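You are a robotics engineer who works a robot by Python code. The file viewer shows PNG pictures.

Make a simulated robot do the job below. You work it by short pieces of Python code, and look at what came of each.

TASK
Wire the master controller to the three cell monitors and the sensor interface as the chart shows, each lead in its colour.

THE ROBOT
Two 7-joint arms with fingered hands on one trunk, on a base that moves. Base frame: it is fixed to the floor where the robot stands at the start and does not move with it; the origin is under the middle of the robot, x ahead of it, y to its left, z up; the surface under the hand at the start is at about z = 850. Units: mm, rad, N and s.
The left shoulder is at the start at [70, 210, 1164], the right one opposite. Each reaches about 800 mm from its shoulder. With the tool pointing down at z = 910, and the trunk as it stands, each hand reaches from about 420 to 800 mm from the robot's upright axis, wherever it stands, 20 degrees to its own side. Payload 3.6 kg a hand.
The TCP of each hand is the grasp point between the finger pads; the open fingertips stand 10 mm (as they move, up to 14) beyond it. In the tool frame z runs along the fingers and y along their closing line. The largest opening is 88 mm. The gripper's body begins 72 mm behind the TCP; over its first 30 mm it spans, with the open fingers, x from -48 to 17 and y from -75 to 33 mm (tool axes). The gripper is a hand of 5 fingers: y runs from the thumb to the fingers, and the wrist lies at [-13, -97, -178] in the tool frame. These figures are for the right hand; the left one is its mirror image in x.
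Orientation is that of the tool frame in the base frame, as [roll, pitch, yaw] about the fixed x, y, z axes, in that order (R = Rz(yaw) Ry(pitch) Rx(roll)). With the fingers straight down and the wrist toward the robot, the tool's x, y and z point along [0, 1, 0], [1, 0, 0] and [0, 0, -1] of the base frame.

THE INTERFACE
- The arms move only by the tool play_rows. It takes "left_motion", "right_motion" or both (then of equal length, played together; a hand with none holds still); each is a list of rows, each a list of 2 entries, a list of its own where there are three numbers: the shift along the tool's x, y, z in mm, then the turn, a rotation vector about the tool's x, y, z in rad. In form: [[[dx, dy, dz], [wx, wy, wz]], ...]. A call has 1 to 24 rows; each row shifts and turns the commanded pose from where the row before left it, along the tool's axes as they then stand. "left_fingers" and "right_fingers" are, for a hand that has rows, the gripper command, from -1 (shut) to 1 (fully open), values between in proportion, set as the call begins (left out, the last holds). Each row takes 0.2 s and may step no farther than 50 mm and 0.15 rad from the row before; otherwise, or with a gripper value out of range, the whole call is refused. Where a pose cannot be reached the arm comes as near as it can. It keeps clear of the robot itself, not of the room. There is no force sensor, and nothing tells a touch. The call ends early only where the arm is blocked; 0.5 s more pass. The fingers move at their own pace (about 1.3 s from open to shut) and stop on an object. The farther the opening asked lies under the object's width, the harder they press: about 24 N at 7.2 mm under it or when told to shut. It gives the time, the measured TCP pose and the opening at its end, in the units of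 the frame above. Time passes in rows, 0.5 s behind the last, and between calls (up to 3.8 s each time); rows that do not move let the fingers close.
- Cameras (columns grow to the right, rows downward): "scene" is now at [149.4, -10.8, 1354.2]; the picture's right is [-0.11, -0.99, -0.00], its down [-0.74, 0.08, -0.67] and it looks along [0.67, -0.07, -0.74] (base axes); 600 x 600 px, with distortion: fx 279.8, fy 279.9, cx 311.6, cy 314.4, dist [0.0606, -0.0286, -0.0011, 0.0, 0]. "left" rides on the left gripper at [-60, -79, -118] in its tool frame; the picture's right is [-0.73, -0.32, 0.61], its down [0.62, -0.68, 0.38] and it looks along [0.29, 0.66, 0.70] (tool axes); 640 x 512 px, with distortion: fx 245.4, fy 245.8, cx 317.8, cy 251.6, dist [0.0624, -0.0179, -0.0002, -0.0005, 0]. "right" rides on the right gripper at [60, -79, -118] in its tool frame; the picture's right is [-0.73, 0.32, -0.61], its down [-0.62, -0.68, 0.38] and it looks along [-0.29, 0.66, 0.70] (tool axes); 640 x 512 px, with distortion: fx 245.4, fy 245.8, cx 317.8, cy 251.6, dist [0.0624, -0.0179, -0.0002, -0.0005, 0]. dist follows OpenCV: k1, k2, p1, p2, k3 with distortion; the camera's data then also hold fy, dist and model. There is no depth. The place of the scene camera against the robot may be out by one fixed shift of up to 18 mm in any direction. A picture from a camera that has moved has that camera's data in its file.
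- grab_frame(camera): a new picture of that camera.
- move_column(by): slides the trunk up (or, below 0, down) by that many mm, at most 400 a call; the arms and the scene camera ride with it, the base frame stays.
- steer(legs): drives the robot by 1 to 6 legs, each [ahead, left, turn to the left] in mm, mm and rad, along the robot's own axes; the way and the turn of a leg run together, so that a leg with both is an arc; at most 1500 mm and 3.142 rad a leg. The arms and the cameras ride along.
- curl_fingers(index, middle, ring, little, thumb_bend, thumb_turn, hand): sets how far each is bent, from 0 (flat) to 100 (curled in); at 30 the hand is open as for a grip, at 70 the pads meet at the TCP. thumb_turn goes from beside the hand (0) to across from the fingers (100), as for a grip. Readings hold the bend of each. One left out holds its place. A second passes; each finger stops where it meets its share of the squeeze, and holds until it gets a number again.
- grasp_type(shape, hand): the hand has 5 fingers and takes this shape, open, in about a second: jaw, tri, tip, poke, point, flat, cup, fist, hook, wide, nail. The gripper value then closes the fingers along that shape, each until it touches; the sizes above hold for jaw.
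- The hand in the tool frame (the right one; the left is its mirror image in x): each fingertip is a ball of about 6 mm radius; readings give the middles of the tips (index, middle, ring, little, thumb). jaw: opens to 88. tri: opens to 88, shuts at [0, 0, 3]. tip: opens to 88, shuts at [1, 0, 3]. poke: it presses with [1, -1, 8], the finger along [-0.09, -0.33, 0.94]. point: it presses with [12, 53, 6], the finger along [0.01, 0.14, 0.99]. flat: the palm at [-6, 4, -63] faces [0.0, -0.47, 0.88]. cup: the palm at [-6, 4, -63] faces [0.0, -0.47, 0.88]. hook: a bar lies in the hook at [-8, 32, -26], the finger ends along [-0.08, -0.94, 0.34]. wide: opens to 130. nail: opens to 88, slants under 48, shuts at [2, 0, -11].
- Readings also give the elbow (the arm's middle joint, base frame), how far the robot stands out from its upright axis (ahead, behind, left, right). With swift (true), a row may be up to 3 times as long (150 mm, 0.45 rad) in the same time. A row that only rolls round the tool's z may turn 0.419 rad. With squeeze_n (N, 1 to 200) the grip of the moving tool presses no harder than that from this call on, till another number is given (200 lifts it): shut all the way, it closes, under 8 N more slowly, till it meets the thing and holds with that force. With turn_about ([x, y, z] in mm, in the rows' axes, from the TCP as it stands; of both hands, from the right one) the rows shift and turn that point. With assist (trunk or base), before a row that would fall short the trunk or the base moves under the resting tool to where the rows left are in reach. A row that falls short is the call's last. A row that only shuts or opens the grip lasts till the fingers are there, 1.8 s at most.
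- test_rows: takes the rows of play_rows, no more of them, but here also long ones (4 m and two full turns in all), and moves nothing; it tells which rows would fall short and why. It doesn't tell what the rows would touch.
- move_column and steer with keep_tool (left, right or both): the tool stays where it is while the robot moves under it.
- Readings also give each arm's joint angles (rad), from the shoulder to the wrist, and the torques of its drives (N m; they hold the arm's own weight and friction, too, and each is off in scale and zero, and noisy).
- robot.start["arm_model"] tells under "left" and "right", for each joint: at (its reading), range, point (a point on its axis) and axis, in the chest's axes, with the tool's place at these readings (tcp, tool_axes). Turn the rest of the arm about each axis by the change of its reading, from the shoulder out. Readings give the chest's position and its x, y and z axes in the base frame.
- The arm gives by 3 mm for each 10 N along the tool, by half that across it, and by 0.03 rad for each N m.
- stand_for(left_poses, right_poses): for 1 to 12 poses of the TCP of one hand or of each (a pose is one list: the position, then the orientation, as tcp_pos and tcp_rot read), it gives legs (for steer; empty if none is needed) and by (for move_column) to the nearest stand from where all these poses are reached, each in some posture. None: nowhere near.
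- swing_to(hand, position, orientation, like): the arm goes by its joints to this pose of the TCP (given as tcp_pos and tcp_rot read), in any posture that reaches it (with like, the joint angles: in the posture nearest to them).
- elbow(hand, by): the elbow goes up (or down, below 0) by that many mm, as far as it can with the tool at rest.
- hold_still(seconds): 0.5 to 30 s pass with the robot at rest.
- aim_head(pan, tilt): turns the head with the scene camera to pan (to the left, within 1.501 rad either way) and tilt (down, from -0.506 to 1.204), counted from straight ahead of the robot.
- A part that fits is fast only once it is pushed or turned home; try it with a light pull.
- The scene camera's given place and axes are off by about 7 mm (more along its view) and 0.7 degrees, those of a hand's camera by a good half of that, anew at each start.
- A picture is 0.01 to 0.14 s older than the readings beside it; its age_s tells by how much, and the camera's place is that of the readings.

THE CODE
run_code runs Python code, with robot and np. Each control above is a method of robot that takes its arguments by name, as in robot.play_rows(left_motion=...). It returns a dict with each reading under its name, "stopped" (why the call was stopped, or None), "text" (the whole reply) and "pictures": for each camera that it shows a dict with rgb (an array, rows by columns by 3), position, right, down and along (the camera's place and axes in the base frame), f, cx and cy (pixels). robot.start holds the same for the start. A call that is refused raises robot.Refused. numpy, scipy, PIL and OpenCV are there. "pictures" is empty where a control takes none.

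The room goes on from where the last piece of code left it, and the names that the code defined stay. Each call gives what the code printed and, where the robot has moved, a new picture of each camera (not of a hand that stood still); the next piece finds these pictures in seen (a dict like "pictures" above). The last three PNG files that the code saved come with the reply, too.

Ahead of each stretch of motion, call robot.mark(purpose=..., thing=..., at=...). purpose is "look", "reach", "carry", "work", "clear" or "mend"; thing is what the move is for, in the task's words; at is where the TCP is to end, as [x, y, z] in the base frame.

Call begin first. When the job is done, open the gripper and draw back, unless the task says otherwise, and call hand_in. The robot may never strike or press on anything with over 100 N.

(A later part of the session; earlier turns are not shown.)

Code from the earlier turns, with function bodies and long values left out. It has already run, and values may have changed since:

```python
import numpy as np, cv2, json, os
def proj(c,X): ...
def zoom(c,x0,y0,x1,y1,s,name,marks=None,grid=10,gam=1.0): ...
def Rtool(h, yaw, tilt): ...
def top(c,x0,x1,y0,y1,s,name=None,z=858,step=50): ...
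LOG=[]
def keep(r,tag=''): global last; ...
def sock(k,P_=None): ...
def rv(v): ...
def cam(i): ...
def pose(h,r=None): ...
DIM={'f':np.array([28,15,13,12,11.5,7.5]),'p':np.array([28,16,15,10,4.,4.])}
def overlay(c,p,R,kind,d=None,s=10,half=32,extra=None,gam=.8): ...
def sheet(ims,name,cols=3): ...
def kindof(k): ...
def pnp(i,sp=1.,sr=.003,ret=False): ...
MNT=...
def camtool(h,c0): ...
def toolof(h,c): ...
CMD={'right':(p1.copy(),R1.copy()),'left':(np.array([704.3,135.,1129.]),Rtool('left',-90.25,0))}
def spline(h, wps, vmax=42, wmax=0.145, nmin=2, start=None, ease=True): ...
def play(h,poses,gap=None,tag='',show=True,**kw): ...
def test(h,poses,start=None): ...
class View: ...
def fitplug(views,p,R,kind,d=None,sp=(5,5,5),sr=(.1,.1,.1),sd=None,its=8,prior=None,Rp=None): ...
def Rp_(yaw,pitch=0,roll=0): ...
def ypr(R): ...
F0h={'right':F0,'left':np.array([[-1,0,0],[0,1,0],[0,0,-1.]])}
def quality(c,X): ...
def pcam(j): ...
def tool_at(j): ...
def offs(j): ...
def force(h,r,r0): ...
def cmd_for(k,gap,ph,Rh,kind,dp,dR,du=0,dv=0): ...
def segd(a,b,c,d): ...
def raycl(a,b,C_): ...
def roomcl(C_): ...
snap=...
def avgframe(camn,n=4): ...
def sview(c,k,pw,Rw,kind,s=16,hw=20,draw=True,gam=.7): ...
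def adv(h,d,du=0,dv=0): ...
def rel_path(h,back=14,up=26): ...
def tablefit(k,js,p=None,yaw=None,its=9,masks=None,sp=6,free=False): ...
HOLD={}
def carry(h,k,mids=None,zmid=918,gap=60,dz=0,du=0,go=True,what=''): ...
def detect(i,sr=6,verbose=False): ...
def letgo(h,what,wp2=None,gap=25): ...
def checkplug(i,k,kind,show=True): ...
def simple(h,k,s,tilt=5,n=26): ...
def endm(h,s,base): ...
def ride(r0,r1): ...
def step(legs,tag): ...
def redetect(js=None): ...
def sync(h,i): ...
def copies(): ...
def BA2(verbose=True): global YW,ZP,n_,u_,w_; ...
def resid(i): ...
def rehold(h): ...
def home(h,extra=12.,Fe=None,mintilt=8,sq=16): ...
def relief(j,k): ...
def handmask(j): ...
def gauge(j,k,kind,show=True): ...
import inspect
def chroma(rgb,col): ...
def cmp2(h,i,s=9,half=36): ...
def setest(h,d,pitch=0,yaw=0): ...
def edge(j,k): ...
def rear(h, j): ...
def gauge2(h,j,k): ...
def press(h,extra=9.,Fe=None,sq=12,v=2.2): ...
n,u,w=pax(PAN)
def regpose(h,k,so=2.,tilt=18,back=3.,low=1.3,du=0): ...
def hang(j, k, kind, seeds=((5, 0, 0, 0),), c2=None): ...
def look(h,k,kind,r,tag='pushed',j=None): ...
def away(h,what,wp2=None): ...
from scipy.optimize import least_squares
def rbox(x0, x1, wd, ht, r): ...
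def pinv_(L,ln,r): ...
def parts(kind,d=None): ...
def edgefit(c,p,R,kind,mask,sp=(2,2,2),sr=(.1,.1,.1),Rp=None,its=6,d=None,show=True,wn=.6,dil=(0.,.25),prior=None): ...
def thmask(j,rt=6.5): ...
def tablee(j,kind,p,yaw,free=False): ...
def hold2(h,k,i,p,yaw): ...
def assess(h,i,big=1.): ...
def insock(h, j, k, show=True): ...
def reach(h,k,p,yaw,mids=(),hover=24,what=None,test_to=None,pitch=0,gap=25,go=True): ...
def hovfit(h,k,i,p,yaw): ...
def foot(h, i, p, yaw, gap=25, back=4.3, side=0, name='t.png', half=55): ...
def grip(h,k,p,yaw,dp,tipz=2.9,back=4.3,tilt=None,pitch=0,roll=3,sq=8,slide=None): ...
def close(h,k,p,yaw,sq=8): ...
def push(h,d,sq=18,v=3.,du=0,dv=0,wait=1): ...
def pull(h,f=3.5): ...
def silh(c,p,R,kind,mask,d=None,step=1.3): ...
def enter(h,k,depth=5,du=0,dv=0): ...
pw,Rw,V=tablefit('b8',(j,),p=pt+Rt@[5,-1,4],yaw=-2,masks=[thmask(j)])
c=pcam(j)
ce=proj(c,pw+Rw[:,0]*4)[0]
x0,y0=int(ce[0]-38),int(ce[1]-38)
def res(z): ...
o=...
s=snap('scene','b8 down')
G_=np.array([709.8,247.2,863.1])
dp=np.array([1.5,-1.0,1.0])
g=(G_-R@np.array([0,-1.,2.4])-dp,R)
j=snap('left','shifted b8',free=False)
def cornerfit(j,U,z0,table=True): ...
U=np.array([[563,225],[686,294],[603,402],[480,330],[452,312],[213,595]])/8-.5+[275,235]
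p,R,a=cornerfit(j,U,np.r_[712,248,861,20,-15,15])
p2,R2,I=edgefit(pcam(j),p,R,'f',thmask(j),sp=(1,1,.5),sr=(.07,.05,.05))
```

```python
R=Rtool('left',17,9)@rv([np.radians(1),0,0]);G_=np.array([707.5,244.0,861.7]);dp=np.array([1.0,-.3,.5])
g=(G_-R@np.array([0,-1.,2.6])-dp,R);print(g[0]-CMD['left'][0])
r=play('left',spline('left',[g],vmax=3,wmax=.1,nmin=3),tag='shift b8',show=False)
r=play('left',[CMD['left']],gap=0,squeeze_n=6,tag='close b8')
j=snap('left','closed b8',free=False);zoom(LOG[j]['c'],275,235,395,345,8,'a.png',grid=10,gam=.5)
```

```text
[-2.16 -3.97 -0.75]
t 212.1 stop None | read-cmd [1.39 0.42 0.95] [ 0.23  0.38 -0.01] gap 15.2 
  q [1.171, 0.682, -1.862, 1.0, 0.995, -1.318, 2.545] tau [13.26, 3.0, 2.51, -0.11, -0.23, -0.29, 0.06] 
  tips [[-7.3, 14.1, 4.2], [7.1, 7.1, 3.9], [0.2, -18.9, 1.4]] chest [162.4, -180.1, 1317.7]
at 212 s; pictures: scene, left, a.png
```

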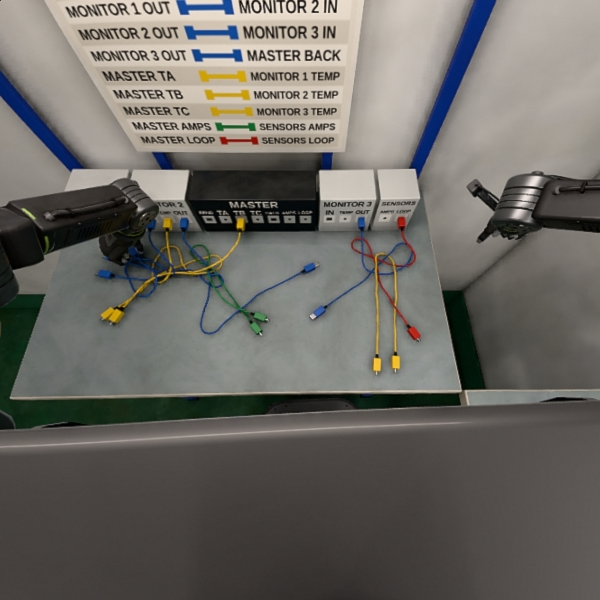

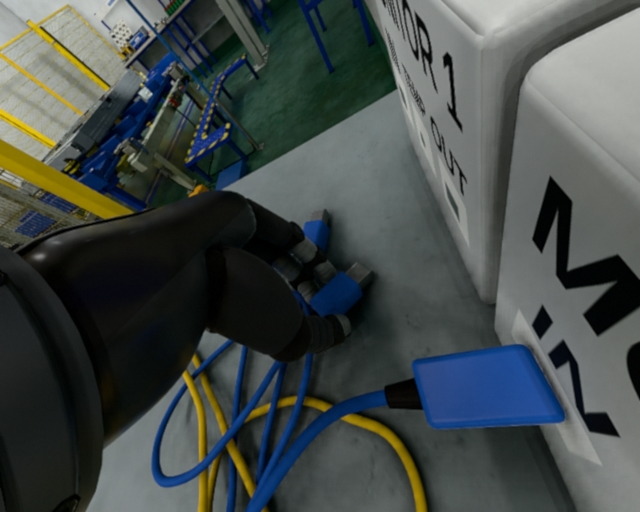

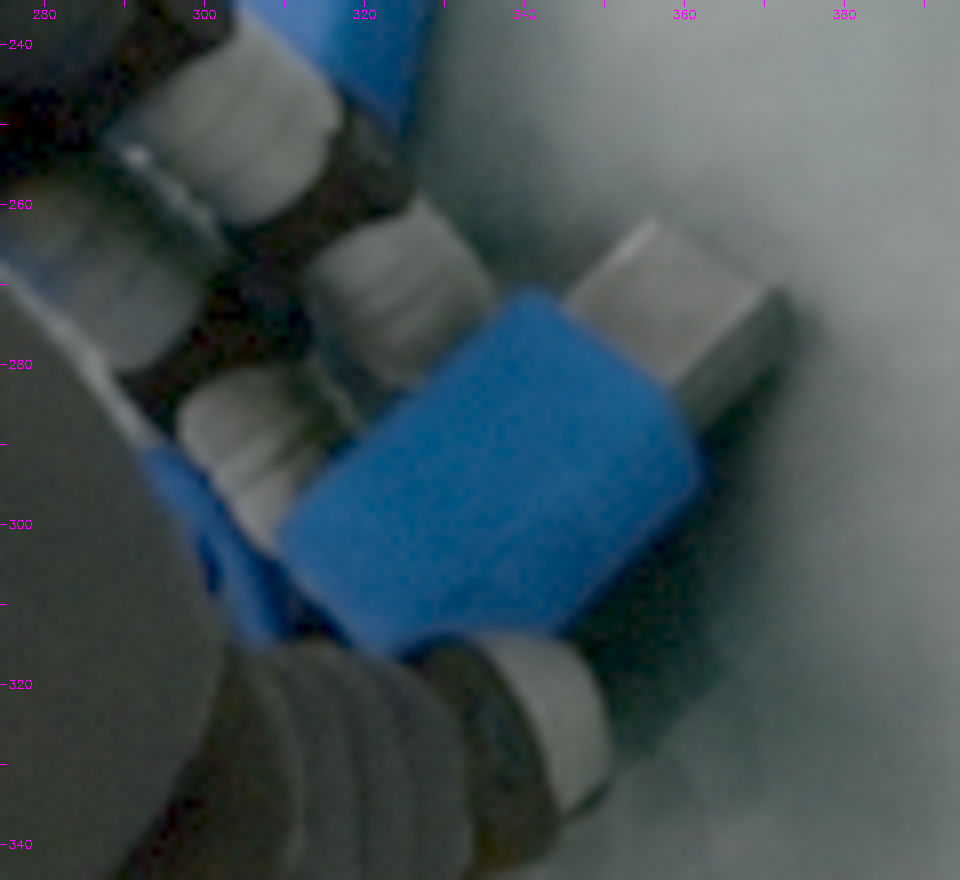

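```python
U=np.array([[657,216],[778,288],[672,388],[560,298],[530,282],[272,535]])/8-.5+[275,235]
p,R,a=cornerfit(j,U,np.r_[712,246,861,35,-13,9])
p2,R2,I=edgefit(pcam(j),p,R,'f',thmask(j),sp=(1,1,.5),sr=(.07,.05,.05));pt,Rt=tool_at(j);print(p2,ypr(R2),I['rms'],'in hand',Rt.T@(p2-pt),ypr(F0h['left'].T@Rt.T@R2));sheet([a,I['im']],'a.png');print(last['left_bend'])
```

```text
[714.36 244.36 860.76  39.2  -14.51   3.27] cost 1.0 tips in plug [[6.5, 15.5, 1.4], [-8.4, 14.2, -4.2], [-13.2, -12.1, -0.0]]
[714.27 244.17 860.86] [ 39.49 -14.79   2.31] 0.21201257086474745 in hand [-6.58 -2.92  4.82] [ 24.03 -22.51   6.58]
[62.0, 68.0, 95.0, 96.0, 59.0, 100.0]
at 212 s; pictures: a.png
```

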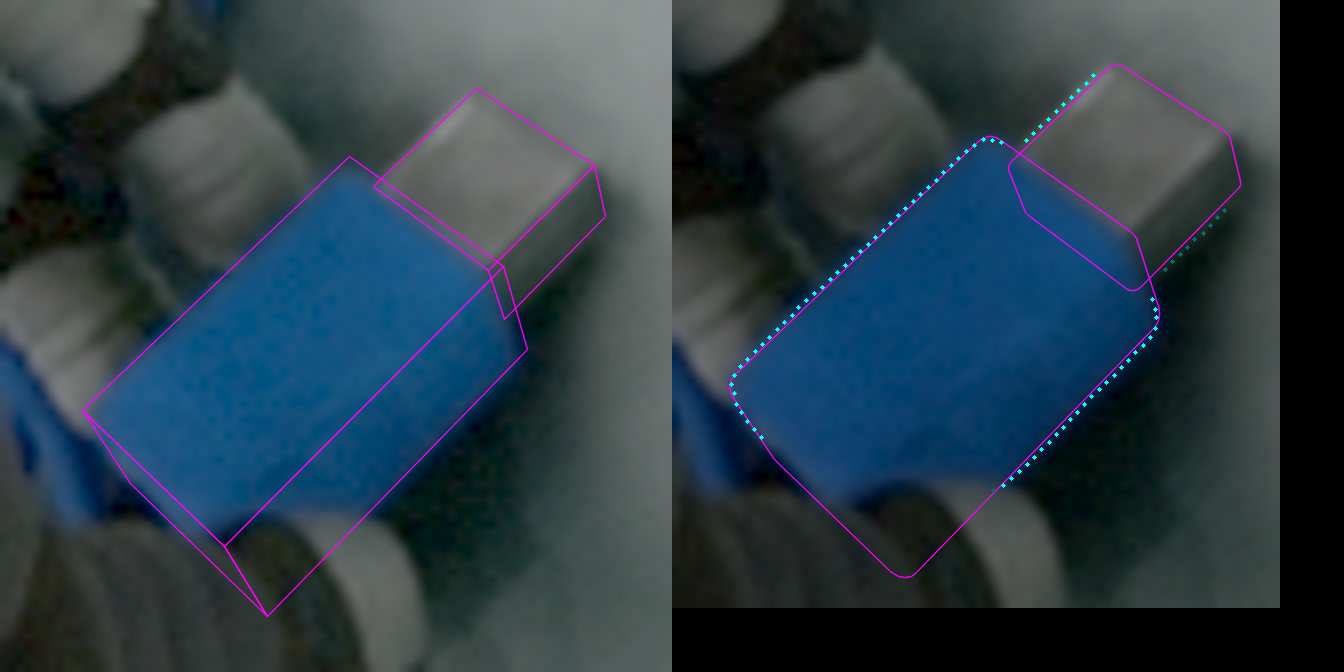

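```python
def housing(h,p,R,a=21,b=21,d=23):
    t,Rm=MNT[h];X=np.array([[x,y,z] for x in(-a,a) for y in(-b,b) for z in(0,-d)])@Rm.T+t;return X@R.T+p
ims=[]
for jj in [k for k,e in enumerate(LOG) if e['cam']=='scene'][-12::4]+[s]:
    c=pcam(jj)
    for h in ('left','right'):
        X=housing(h,*pose(h,LOG[jj]['r']));q=proj(c,X);ce=q.mean(0)
        if 20<ce[0]<580: ims.append(zoom(c,ce[0]-25,ce[1]-25,ce[0]+25,ce[1]+25,8,None,marks=q,grid=0,gam=.6))
sheet(ims,'a.png',4)
f=Rp_(39.5,-14.8)[:,0];G_=p2-4.3*f
for tl,ro in((9,1),(10,4),(12,4)):
    R=Rtool('left',38,tl)@rv([np.radians(ro),0,0]);g=(G_-R@np.array([0,-1.,2.6]),R);X=housing('left',*g);print(tl,ro,X[np.argsort(X[:,2])[:2]])
X=housing('left',*tool_at(j));print('now',X[np.argsort(X[:,2])[:2]]);test('left',[g])
```

```text
9 1 [[807.19 192.49 971.54]
 [819.51 183.29 988.64]]
10 4 [[801.65 195.05 977.22]
 [813.1  186.27 995.14]]
12 4 [[798.46 192.56 978.65]
 [761.53 183.12 996.28]]
now [[780.   163.3  970.8 ]
 [788.3  150.22 987.79]]
every row is in reach
left fingertips at the last pose, as now bent (base frame): [[710.0, 257.0, 862.0], [703.0, 243.0, 860.0], [690.0, 220.0, 906.0], [682.0, 213.0, 910.0], [724.0, 226.0, 865.0]]
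at 212 s; pictures: scene, a.png
```

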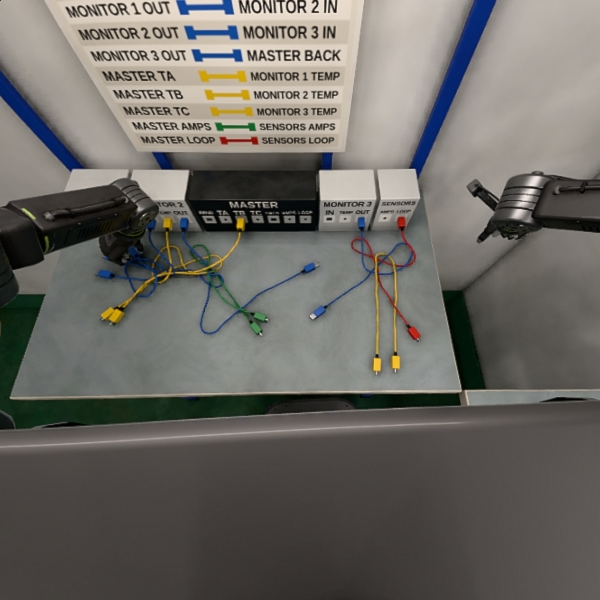

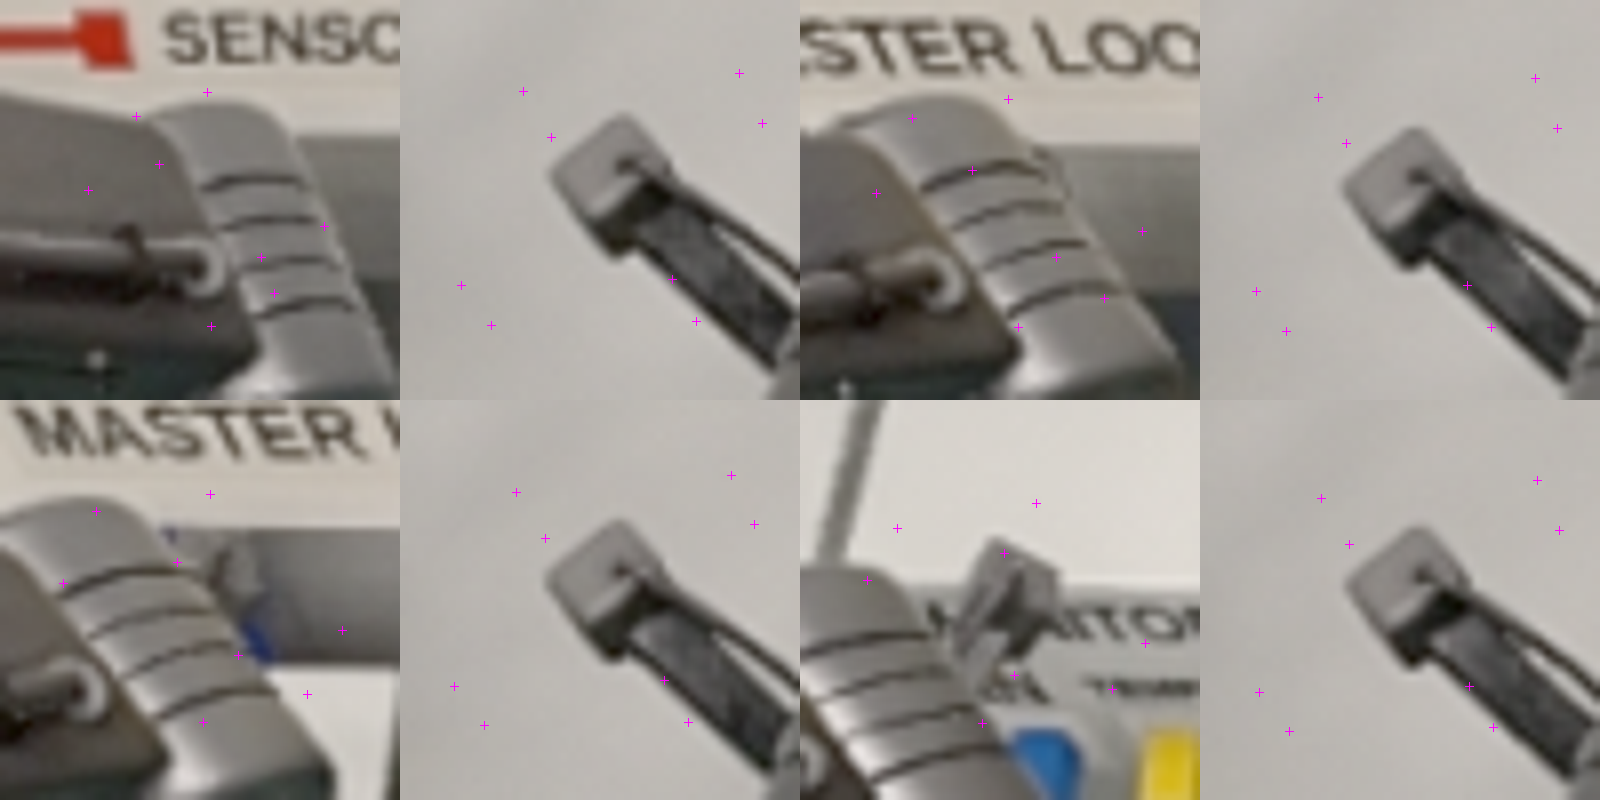

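```python
R=Rtool('left',40,4.5);dp=np.array([1.0,0,.8]);g=(G_-R@np.array([0,-.3,2.6])-dp,R);print(g[0]-CMD['left'][0])
r=play('left',[CMD['left']]+spline('left',[g],vmax=3,wmax=.1,nmin=3),gap=25,tag='turn b8')
j=snap('left','turned b8',free=False)
p3,R3,I=edgefit(pcam(j),p2,R2,'f',thmask(j),sp=(3,3,.5),sr=(.1,.07,.12),its=9);pt,Rt=tool_at(j);T=np.array(last['left_fingertips'])[[0,1,4]]@Rt.T+pt
print(p3,ypr(R3),I['rms'],'in hand',Rt.T@(p3-pt),ypr(F0h['left'].T@Rt.T@R3),np.round((T-p3)@R3,1).tolist())
sheet([I['im'],zoom(LOG[j]['c'],275,235,395,345,8,None,grid=10,gam=.5)],'a.png')
```

```text
[ 3.9  -3.56 -0.  ]
t 214.7 stop None | read-cmd [ 1.89 -0.43  0.85] [ 0.1   0.2  -0.53] gap 24.4 
  q [1.117, 0.286, -1.962, 0.175, 1.431, -1.405, 2.353] tau [14.77, 1.59, -0.54, -1.73, -0.31, -0.36, 0.14] 
  tips [[-9.0, 17.7, 3.4], [7.0, 19.3, 3.6], [0.2, -20.4, 2.5]] chest [162.0, -181.8, 1317.2]
Traceback (most recent call last):
  File "code47", line 2, in pcam
    def pcam(j): return pnp(j,.5,.0012,True)[0]
                        ~~~^^^^^^^^^^^^^^^^^
  File "code26", line 8, in pnp
    o=least_squares(f,np.zeros(6),x_scale=[1,1,1,.003,.003,.003],loss='soft_l1')
  File "code26", line 7, in f
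    Rn=rv(z[3:]);return np.r_[((pj(t+Rn@(pos-t)+z[:3],Rn@R,e['c'],X)-U)/s0).ravel(),z[:3]/sp,z[3:]/sr]
                                ~~^^^^^^^^^^^^^^^^^^^^^^^^^^^^^^^^^^
  File "code20", line 4, in pj
    q=(X-pos)@R;x=q[:,0]/q[:,2];y=q[:,1]/q[:,2];D=c['dist'];r2=x*x+y*y;f=1+D[0]*r2+D[1]*r2*r2
       ~^~~~
ValueError: operands could not be broadcast together with shapes (0,) (3,)
at 215 s; pictures: scene, left
```

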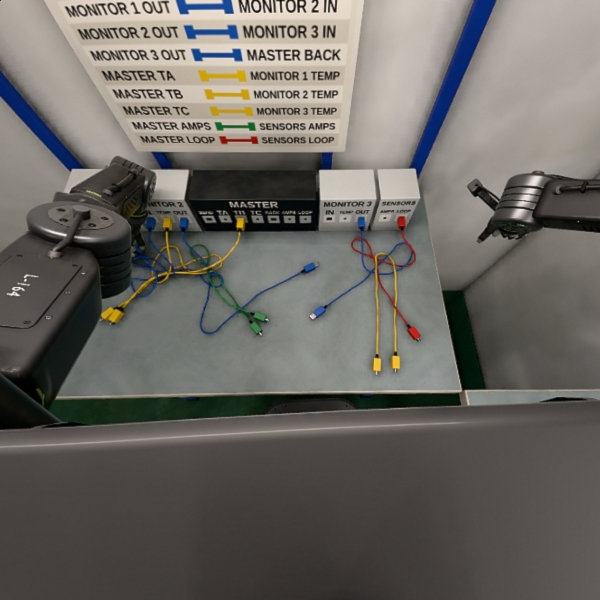

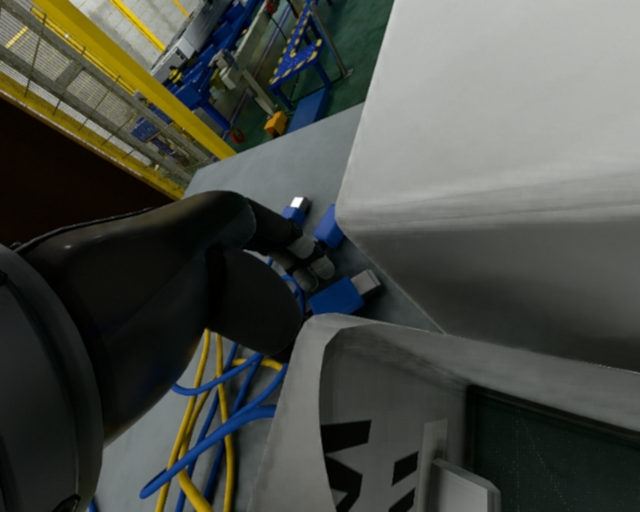

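```python
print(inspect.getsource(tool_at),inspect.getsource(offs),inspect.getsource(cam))
def pcam(j):
    try: return pnp(j,.5,.0012,True)[0]
    except ValueError: return cam(j)
def boxmask(j):
    b=cv2.GaussianBlur(LOG[j]['c']['rgb'].astype(np.float32),(0,0),1);m=thmask(j);m[311:]=0;return m
c=pcam(j);p3,R3,I=edgefit(c,p2,R2,'f',boxmask(j),sp=(3,3,.5),sr=(.1,.07,.12),its=9);pt,Rt=toolof('left',c);T=np.array(last['left_fingertips'])[[0,1,4]]@Rt.T+pt
print(p3,ypr(R3),I['rms'],'in hand',Rt.T@(p3-pt),ypr(F0h['left'].T@Rt.T@R3),np.round((T-p3)@R3,1).tolist())
sheet([I['im'],zoom(LOG[j]['c'],275,235,395,345,8,None,grid=10,gam=.5)],'a.png')
```

```text
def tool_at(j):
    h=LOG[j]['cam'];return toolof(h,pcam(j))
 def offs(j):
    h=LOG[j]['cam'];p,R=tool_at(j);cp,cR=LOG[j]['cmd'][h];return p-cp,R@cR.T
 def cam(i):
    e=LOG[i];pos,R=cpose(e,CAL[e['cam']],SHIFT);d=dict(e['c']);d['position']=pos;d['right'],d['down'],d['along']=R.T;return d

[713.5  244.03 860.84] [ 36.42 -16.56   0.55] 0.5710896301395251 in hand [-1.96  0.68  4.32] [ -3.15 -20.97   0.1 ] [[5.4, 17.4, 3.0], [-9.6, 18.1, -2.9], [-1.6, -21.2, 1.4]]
at 215 s; pictures: a.png
```

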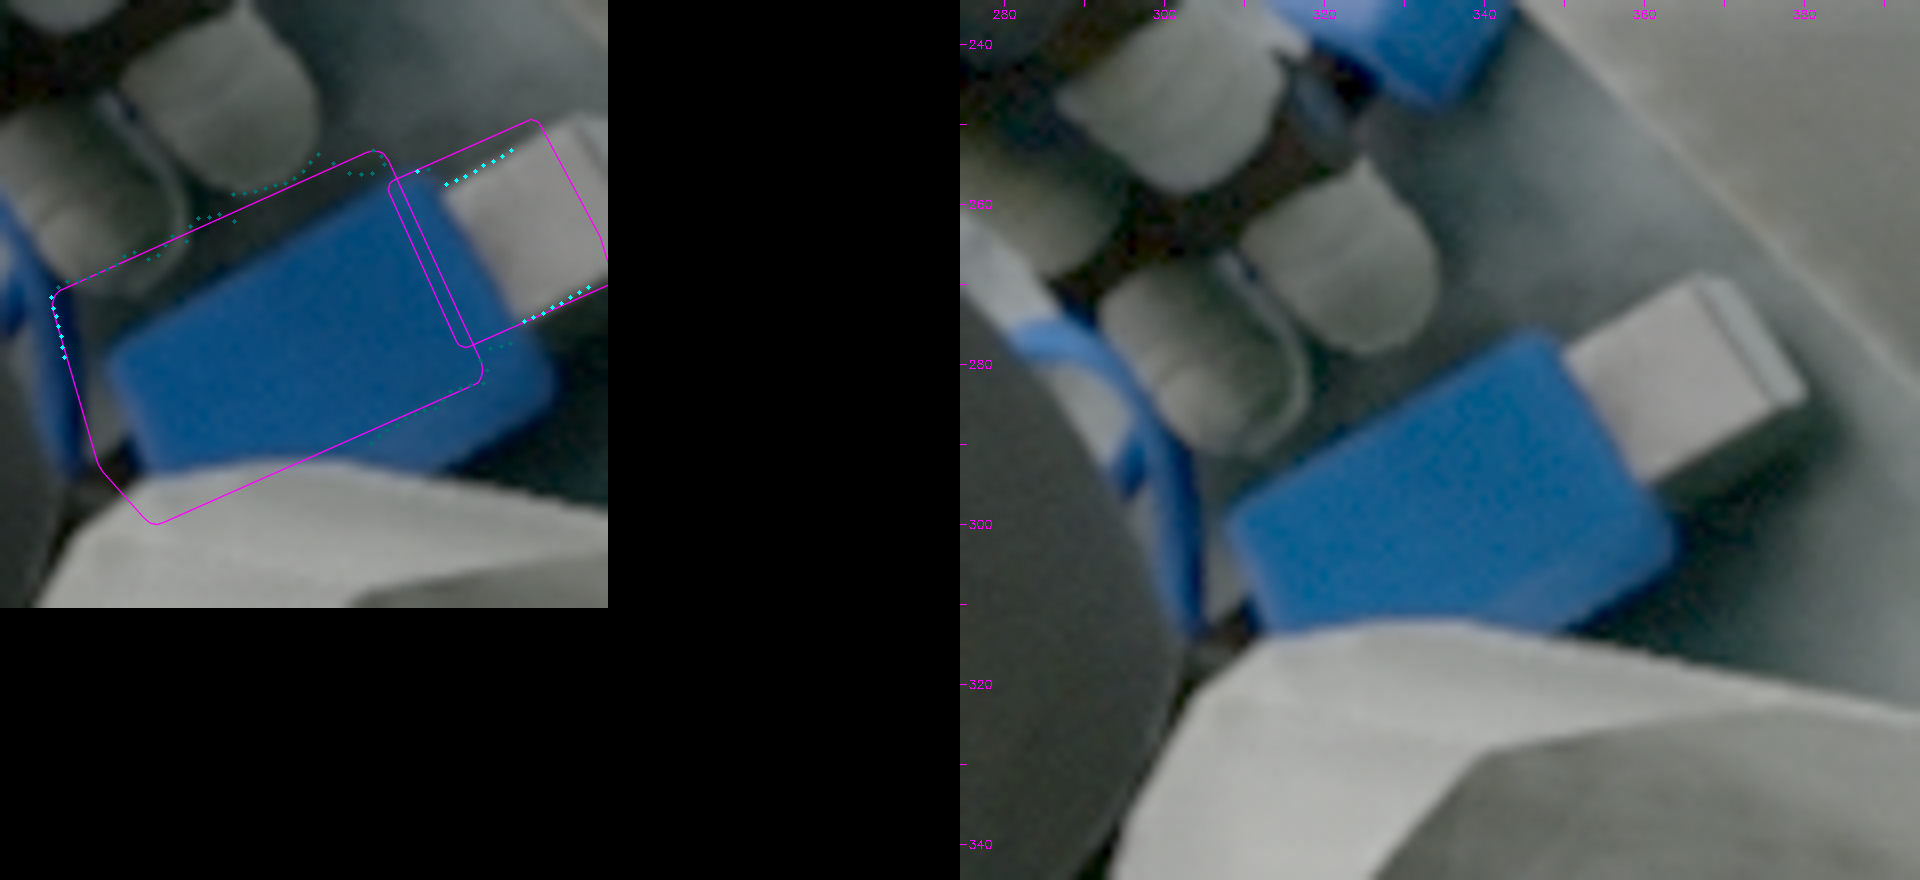

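```python
def cornerfit(j,U,z0,table=True):
    c=pcam(j);U=np.array(U,float)
    def res(z):
        R=Rp_(*z[3:]);X=np.array([[25,6,3.5],[25,-6,3.5],[14,-6,3.5],[14,6,3.5],[13.5,7.5,5.6],[-13.5,7.5,5.6]])@R.T+z[:3];r_=(proj(c,X)-U).ravel()
        low=min((V_@R.T+z[:3])[:,2].min() for V_ in parts('f'));return np.r_[r_,(low-850.75)*1.5]
    o=least_squares(res,z0);p,R=o.x[:3],Rp_(*o.x[3:]);pt,Rt=tool_at(j);T=np.array(LOG[j]['r']['left_fingertips'])[[0,1,4]]@Rt.T+pt
    print(o.x,'cost %.1f'%o.cost,'tips in plug',np.round((T-p)@R,1).tolist());return p,R,overlay(c,p,R,'f',s=8,half=42,gam=.5)
U=np.array([[745,274],[835,403],[685,485],[602,357],[575,328],[265,517]])/8-.5+[275,235]
p,R,a=cornerfit(j,U,np.r_[718,244,859,38,-8,3])
p3,R3,I=edgefit(c,p,R,'f',boxmask(j),sp=(1,1,.5),sr=(.07,.05,.05));print(p3,ypr(R3),I['rms'],'in hand',Rt.T@(p3-pt),ypr(F0h['left'].T@Rt.T@R3),np.round((T-p3)@R3,1).tolist())
sheet([a,I['im']],'a.png')
```

```text
[720.14 241.67 861.2   42.96 -14.77   6.5 ] cost 2.4 tips in plug [[4.3, 22.9, -0.3], [-10.6, 24.9, -5.9], [-6.9, -14.6, 1.1]]
[720.03 241.65 861.21] [ 42.89 -13.85   4.  ] 0.20827417887350577 in hand [-5.51 -5.3   4.2 ] [  3.49 -18.28   4.09] [[4.4, 22.8, 0.7], [-10.6, 25.0, -4.7], [-6.8, -14.7, 0.6]]
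at 215 s; pictures: a.png
```

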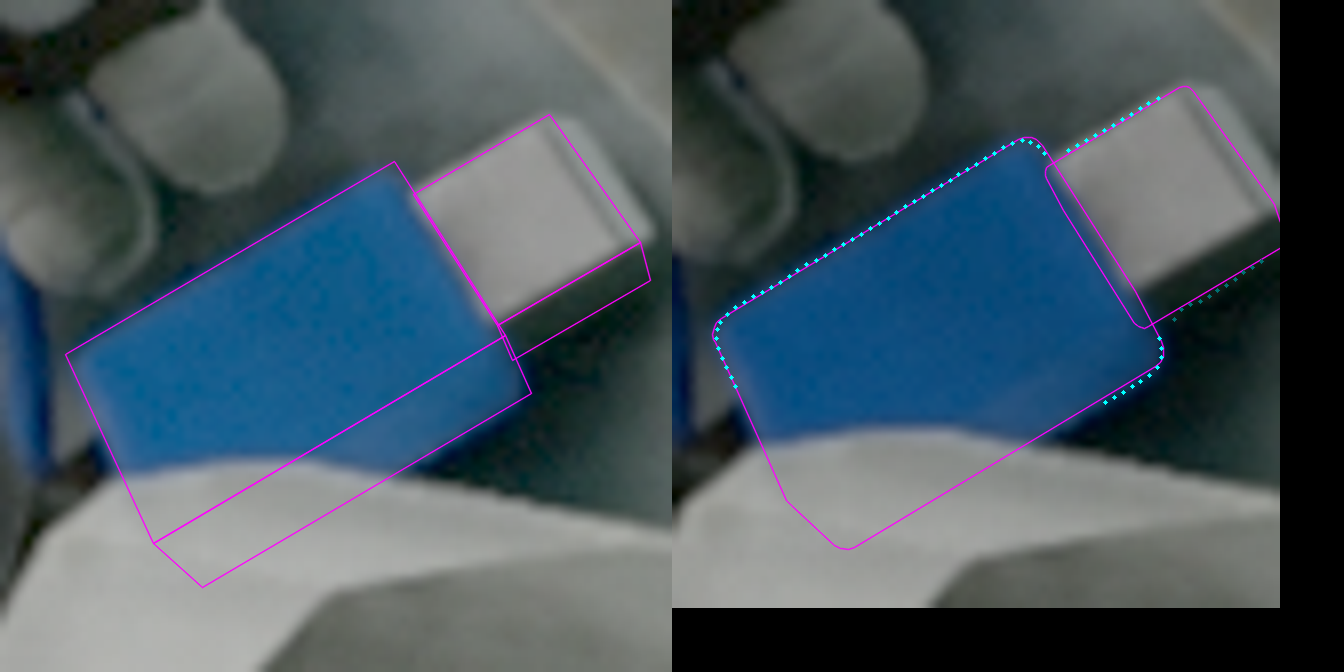

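```python
f=Rp_(41)[:,0]
r=play('left',[(CMD['left'][0]+f*1.2+[0,0,.3],CMD['left'][1])]*2,tag='trim b8',show=False)
r=play('left',[CMD['left']],gap=0,squeeze_n=8,tag='close b8')
j=snap('left','closed b8',free=False);c=pcam(j);pt,Rt=toolof('left',c);T=np.array(last['left_fingertips'])[[0,1,4]]@Rt.T+pt;best=None
for dy in (0,2,4):
    p4,R4,I=edgefit(c,p3+Rt[:,1]*dy,R3,'f',boxmask(j),sp=(3,3,.7),sr=(.1,.07,.12),its=9);print(I['rms'])
    if best is None or I['rms']<best[2]['rms']: best=(p4,R4,I)
p4,R4,I=best;print(p4,ypr(R4),I['rms'],'in hand',Rt.T@(p4-pt),ypr(F0h['left'].T@Rt.T@R4),np.round((T-p4)@R4,1).tolist())
sheet([I['im'],zoom(LOG[j]['c'],275,235,395,345,8,None,grid=10,gam=.5)],'a.png')
```

```text
t 216.9 stop None | read-cmd [ 1.09 -1.01  1.05] [ 0.19  0.27 -0.52] gap 10.8 
  q [1.147, 0.318, -2.068, 0.257, 1.522, -1.4, 2.395] tau [15.23, 2.07, -0.06, -1.82, -0.19, -0.37, 0.09] 
  tips [[-6.3, 9.8, 4.6], [7.4, 8.6, 2.6], [0.5, -15.4, 3.6]] chest [162.0, -182.0, 1316.8]
0.24400382878582422
0.24514544325409093
0.24777350568901496
[719.09 243.39 861.31] [ 41.34 -11.19  -0.07] 0.24400382878582422 in hand [-5.71 -3.48  4.63] [  1.88 -15.63  -0.2 ] [[1.0, 13.2, 0.3], [-12.8, 12.5, -1.4], [-6.6, -11.7, -0.8]]
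at 217 s; pictures: scene, left, a.png
```

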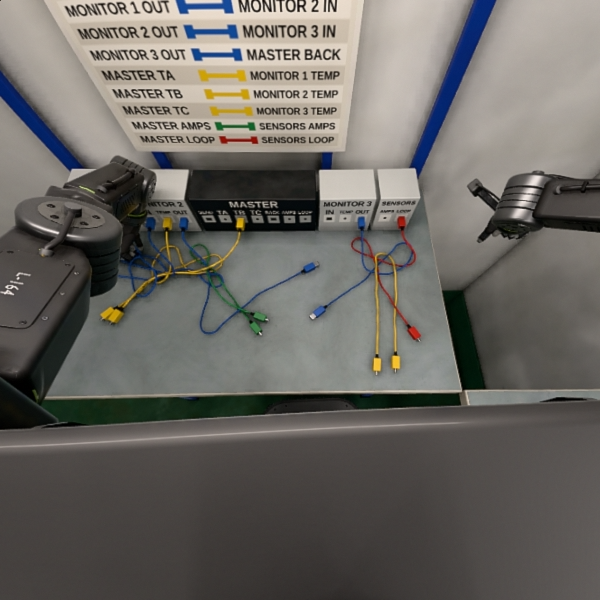

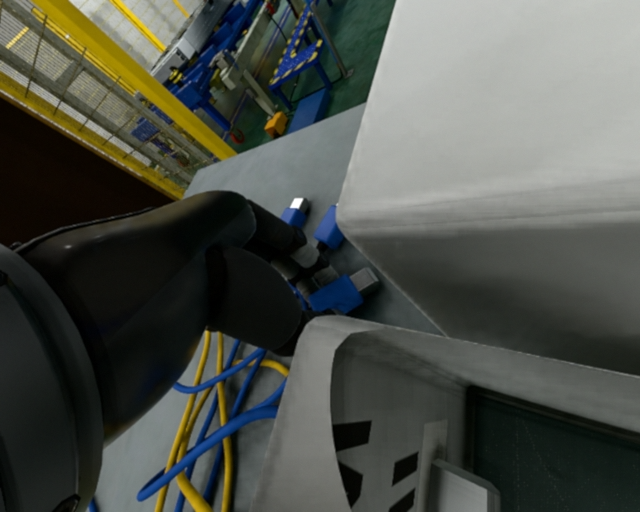

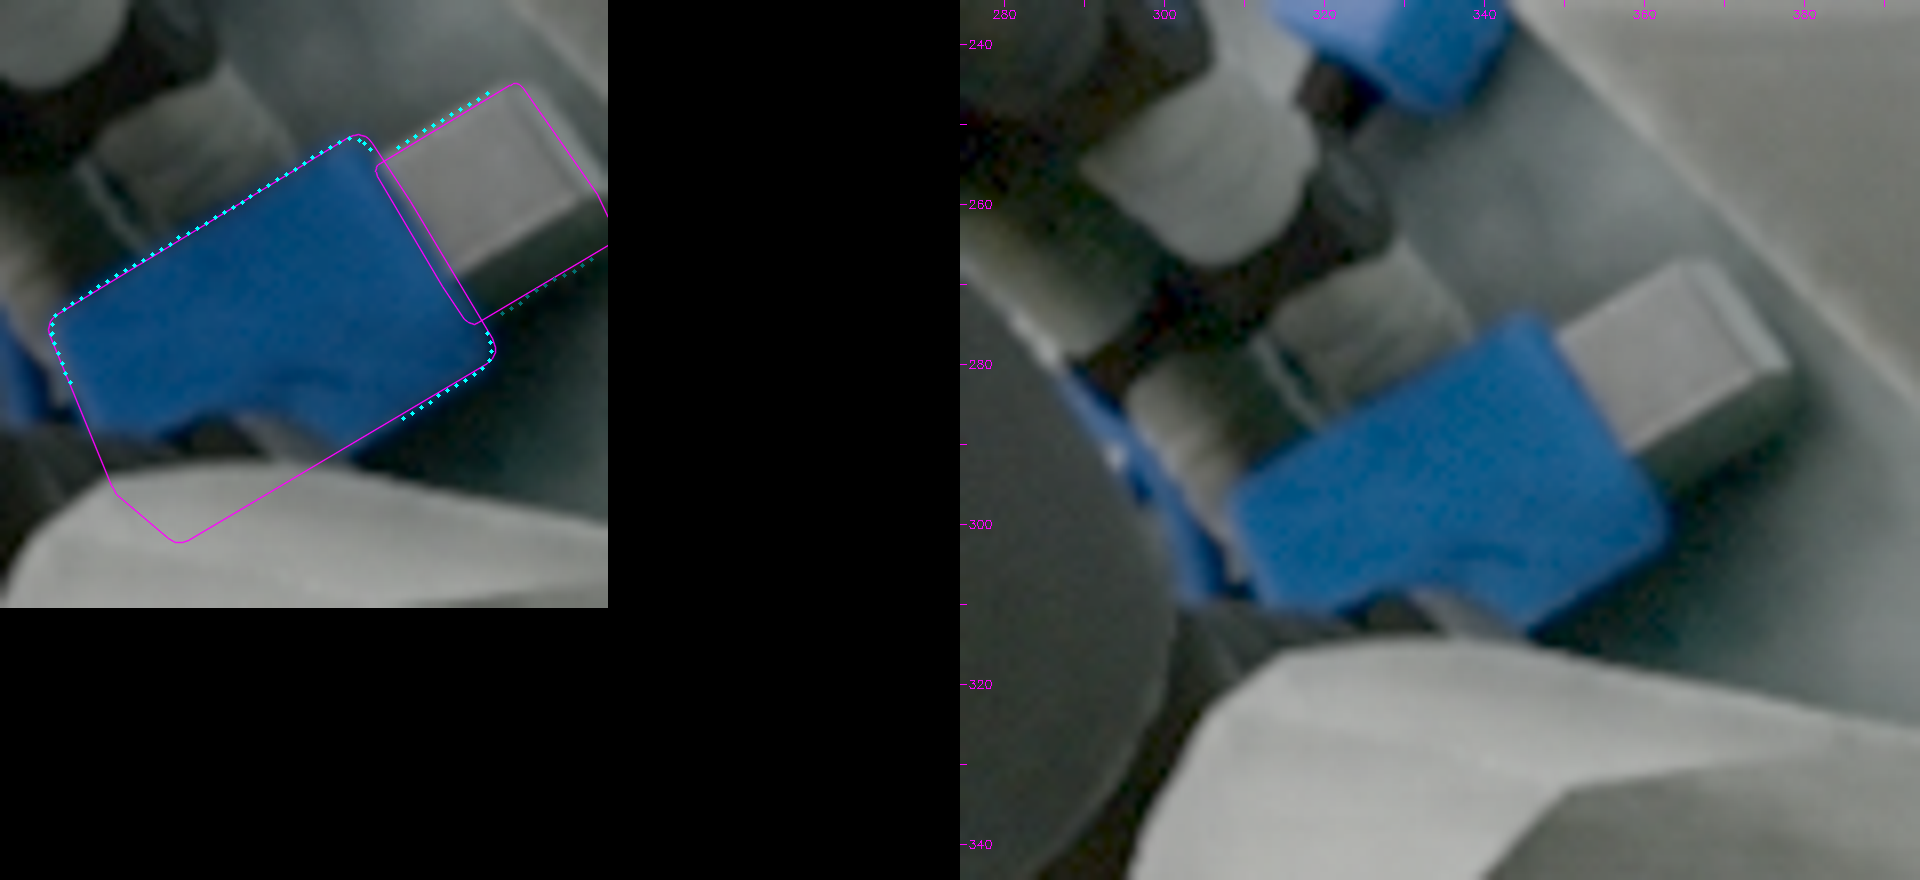

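```python
def freefit(j,ph,Rh,mask,kind='f',d=None):
    e=LOG[j];h=e['cam'];ct=camtool(h,e['c']);d=DIM[kind] if d is None else d;v=View(ct,h,ph,Rh,kind,d,mask=mask,pad=12)
    p,R,_,sd=fitplug([v],ph,Rh,kind,d=d,sp=(2,.4,1.5),sr=(.15,.15,.15),its=12,Rp=np.eye(3));return p,R,v,ct
js=[k for k,e in enumerate(LOG) if e['tag'] in('closed b7','closed b8','closed b1') and e['cam']=='left'];print(js,[LOG[k]['tag'] for k in js])
ims=[]
for jj,p_,yw in ((js[-4],(480,69),-166),(js[-3],(441,82),-143)):
    pw,Rw,I=tablee(jj,'f',np.array(p_),yw);pt_,Rt_=tool_at(jj);ph,Rh=Rt_.T@(pw-pt_),Rt_.T@Rw
    p,R,v,ct=freefit(jj,ph,Rh,thmask(jj));print(jj,'table',ph,ypr(F0h['left'].T@Rh),'\n   view',p,ypr(F0h['left'].T@R),v.err);ims.append(overlay(ct,p,R,'f',s=7,half=42,gam=.6))
    p,R,I=edgefit(ct,ph,Rh,'f',thmask(jj),sp=(2,.4,1.5),sr=(.15,.15,.15),its=9);print('   edge',p,ypr(F0h['left'].T@R),I['rms'],I['sd'])
ph,Rh=Rt.T@(p4-pt),Rt.T@R4
p,R,v,ct=freefit(j,ph,Rh,boxmask(j));print(j,'view',p,ypr(F0h['left'].T@R),v.err);ims.append(overlay(ct,p,R,'f',s=7,half=42,gam=.6))
p,R,I=edgefit(ct,ph,Rh,'f',boxmask(j),sp=(2,.4,1.5),sr=(.15,.15,.15),its=9);print('   edge',p,ypr(F0h['left'].T@R),I['rms'],I['sd'])
sheet(ims,'a.png')
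```

```text
[54, 101, 110, 119, 121] ['closed b1', 'closed b7', 'closed b8', 'closed b8', 'closed b8']
101 table [-3.6  -2.33  4.28] [-1.42 -7.01 -2.74] 
   view [-4.15 -2.77  3.36] [-1.26 -7.37  0.83] 5.729310752086084
   edge [-3.63 -2.47  3.98] [-3.86 -3.27 -1.55] 0.1598644247145461 [0.35 0.35 0.56 0.1  0.04 0.03 0.17]
110 table [-3.59 -2.62  4.26] [-5.1  -6.81 -3.18] 
   view [-4.15 -2.8   3.63] [-4.74 -6.23 -4.45] 5.602115766234636
   edge [-3.63 -2.72  4.03] [-7.37 -3.25 -2.32] 0.16461344966284205 [0.32 0.35 0.56 0.08 0.04 0.03 0.16]
121 view [-5.88 -3.79  3.62] [  2.04 -16.65  -5.67] 4.044099365465098
   edge [-5.44 -3.52  4.44] [-3.55 -6.99 -2.57] 0.15549208030721356 [0.32 0.35 0.57 0.11 0.06 0.04 0.16]
at 217 s; pictures: a.png
```

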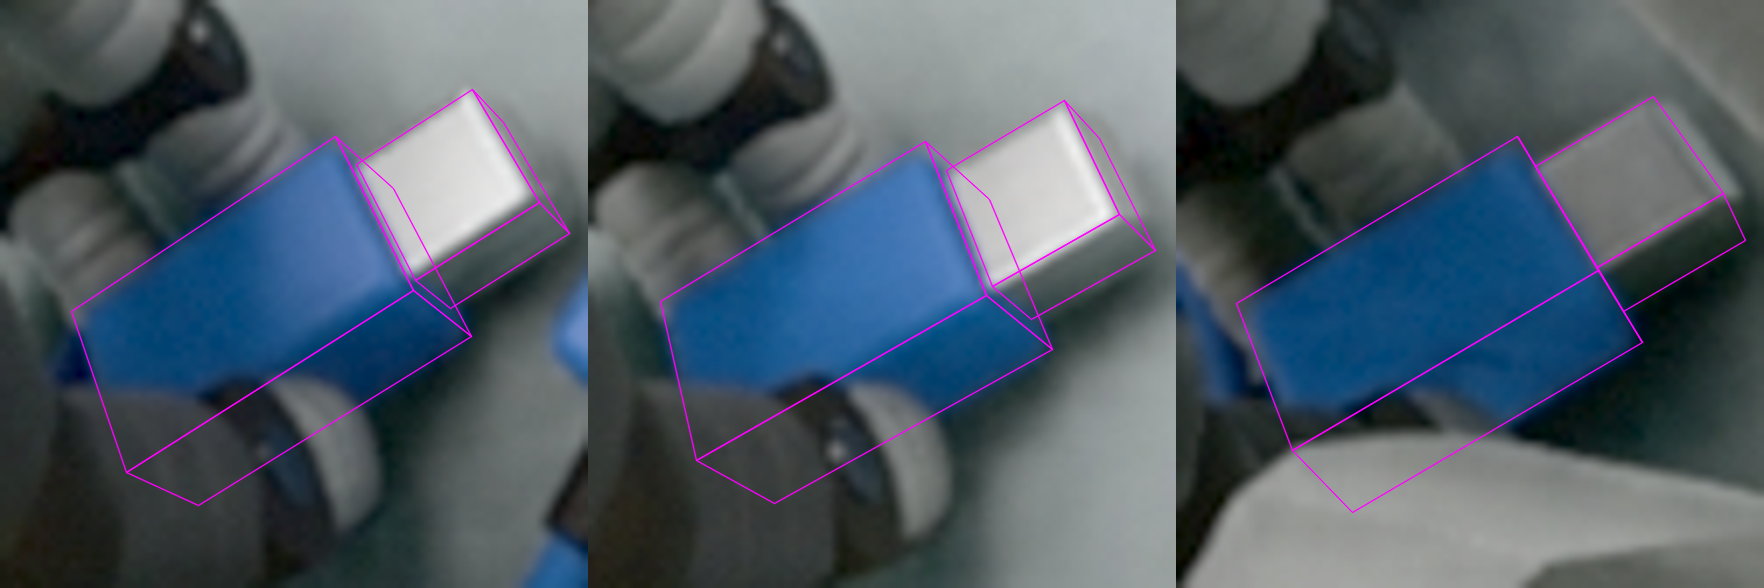

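```python
ph=np.array([-5.45,-3.5,4.45]);Rh=F0h['left']@Rp_(2.0,-16.5,-3.)
print(ypr(F0h['left'].T@Rh))
HOLD['left']=dict(k='b8',i=j,table=(ph,Rh),free=(ph,Rh))
i=carry('left','M1OUT',mids=[],gap=42,what='blue lead to MONITOR 1 OUT')
if i is not None:
    a=assess('left',i);p,R,v,ct=freefit(i,ph,Rh,thmask(i));print('view',p+[.55,.3,.75],ypr(F0h['left'].T@R),v.err);sheet([a,overlay(ct,p,R,'f',s=7,half=42,gam=.6)],'a.png')
```

```text
[  2.  -16.5  -3. ]
rows 7
t 219.1 stop None | read-cmd [ 0.24 -1.02  1.61] [ 0.24 -0.23 -0.74] gap 9.6 
  q [1.363, 0.88, -2.124, 1.407, 0.702, -1.161, 2.628] tau [12.27, 1.75, 3.53, -0.48, -0.3, -0.41, 0.04] 
  tips [[-7.0, 9.1, 3.5], [6.4, 9.6, 2.8], [0.9, -13.7, 3.5]] chest [162.2, -180.8, 1318.8]
in hand [-5.08 -3.47  4.73] [  0.42 -18.02  -3.36] tip change [ 0.56 -0.64  0.92] rms 0.32 dil 0.13 tips [[1.5, 12.4, 2.5], [-11.4, 13.2, -0.9], [-6.1, -10.1, -1.3]] 
 arm offset [ 0.04 -0.92  1.14] [ 0.23 -0.17 -0.86] (np.float64(0.09), 11)
view [-4.74 -3.39  5.27] [  0.7  -17.69  -3.69] 6.271433120398091
at 219 s; pictures: scene, left, a.png
```

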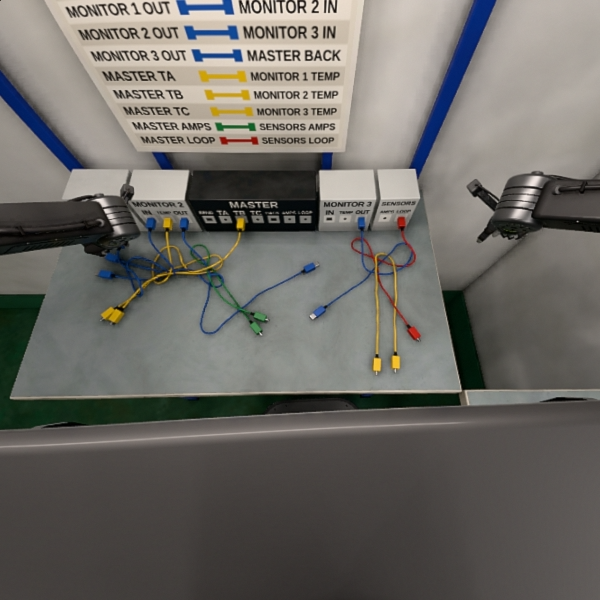

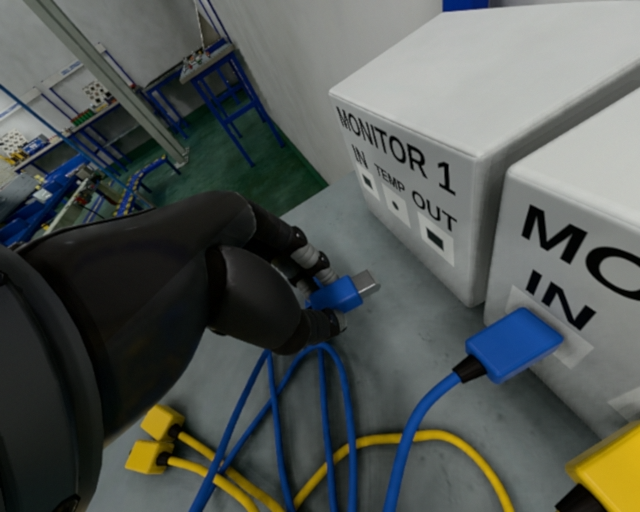

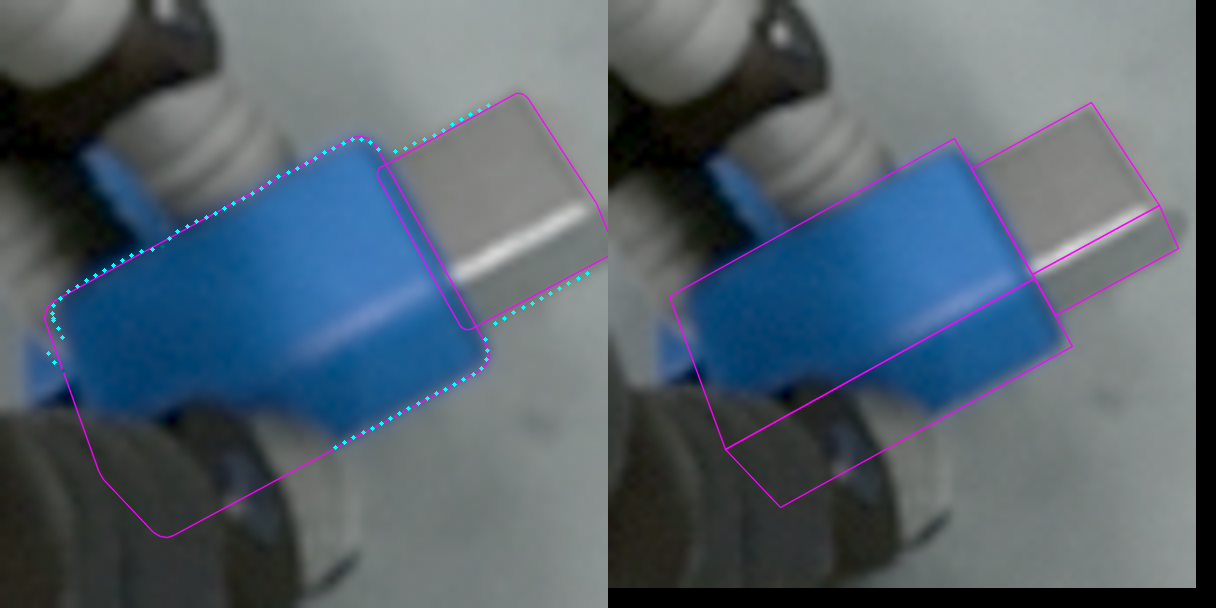

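```python
def enter(h,k,depth=5,du=0,dv=0):
    H=HOLD[h];kind=kindof(H['k']);ph,Rh=H['est'];A=lambda g:cmd_for(k,g,ph,Rh,kind,H['dp'],H['dR'],du,dv);H['A']=A;H['sock']=k;H['depth']=depth
    H['r0']=play(h,spline(h,[A(22),A(5.5)],vmax=15),tag='mouth '+k,show=False)
    j=snap(h,'mouth '+k,lm=False,free=False);e=toolof(h,cam(j))[0]-CMD[h][0];d=np.clip(.35*(e-H['dp']),-.5,.5);d-=n*(d@n);print('mouth offset',e,'was',H['dp'],'trim',-d);H['dp']=H['dp']+d
    robot.mark(purpose='work',thing='plug into '+k,at=[round(float(v)) for v in sock(k)-n*15])
    r=play(h,[A(3.5)]+spline(h,[A(-depth)],vmax=3,nmin=3,start=A(3.5)),tag='enter '+k);F=force(h,r,H['r0']);print('F',F)
    j=snap(h,'entered '+k,free=False);H['so']=insock(h,j,k);return F
for jj,e_ in enumerate(LOG):
    if e_['cam']=='left' and e_['tag'].startswith('so '): print(e_['tag'],toolof('left',cam(jj))[0]-tool_at(jj)[0])
HOLD['left']['est']=(np.array([-4.85,-3.25,5.1]),F0h['left']@Rp_(.5,-17.9,-3.4))
F=enter('left','M1OUT',depth=5)
```

```text
so M2OUT [ 0.63  0.81 -0.53]
so TB [1.49 1.43 0.59]
so M2T [ 0.43  0.13 -0.35]
so M2IN [ 0.48  1.6  -0.3 ]
so M1OUT [ 0.9   1.4  -0.01]
so M1OUT [ 0.34  0.25 -0.5 ]
mouth offset [ 1.17 -2.67  1.56] was [ 0.04 -0.92  1.14] trim [ 0.02  0.48 -0.15]
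t 221.7 stop None | read-cmd [-1.59 -1.51  1.98] [-0.06  0.04 -0.89] gap 9.6 
  q [1.318, 0.752, -2.056, 1.154, 0.789, -1.107, 2.538] tau [14.32, 0.77, 3.98, -1.1, -0.68, 0.37, 0.15] 
  tips [[-7.3, 8.8, 3.6], [6.4, 9.6, 2.8], [2.2, -13.9, 3.1]] chest [160.9, -181.1, 1318.4]
F [ 3.94 -0.54 -1.24]
tcp-panel 24.9 edge 2.9 | stands out 5.1 (sd 0.2) moved in pinch [-0.4  0.2 -0.3] turn [-1.  -0.6 -0.1] | u,w -1.3 0.1 rms 0.26 n 84
at 222 s; pictures: scene, left, a.png
```

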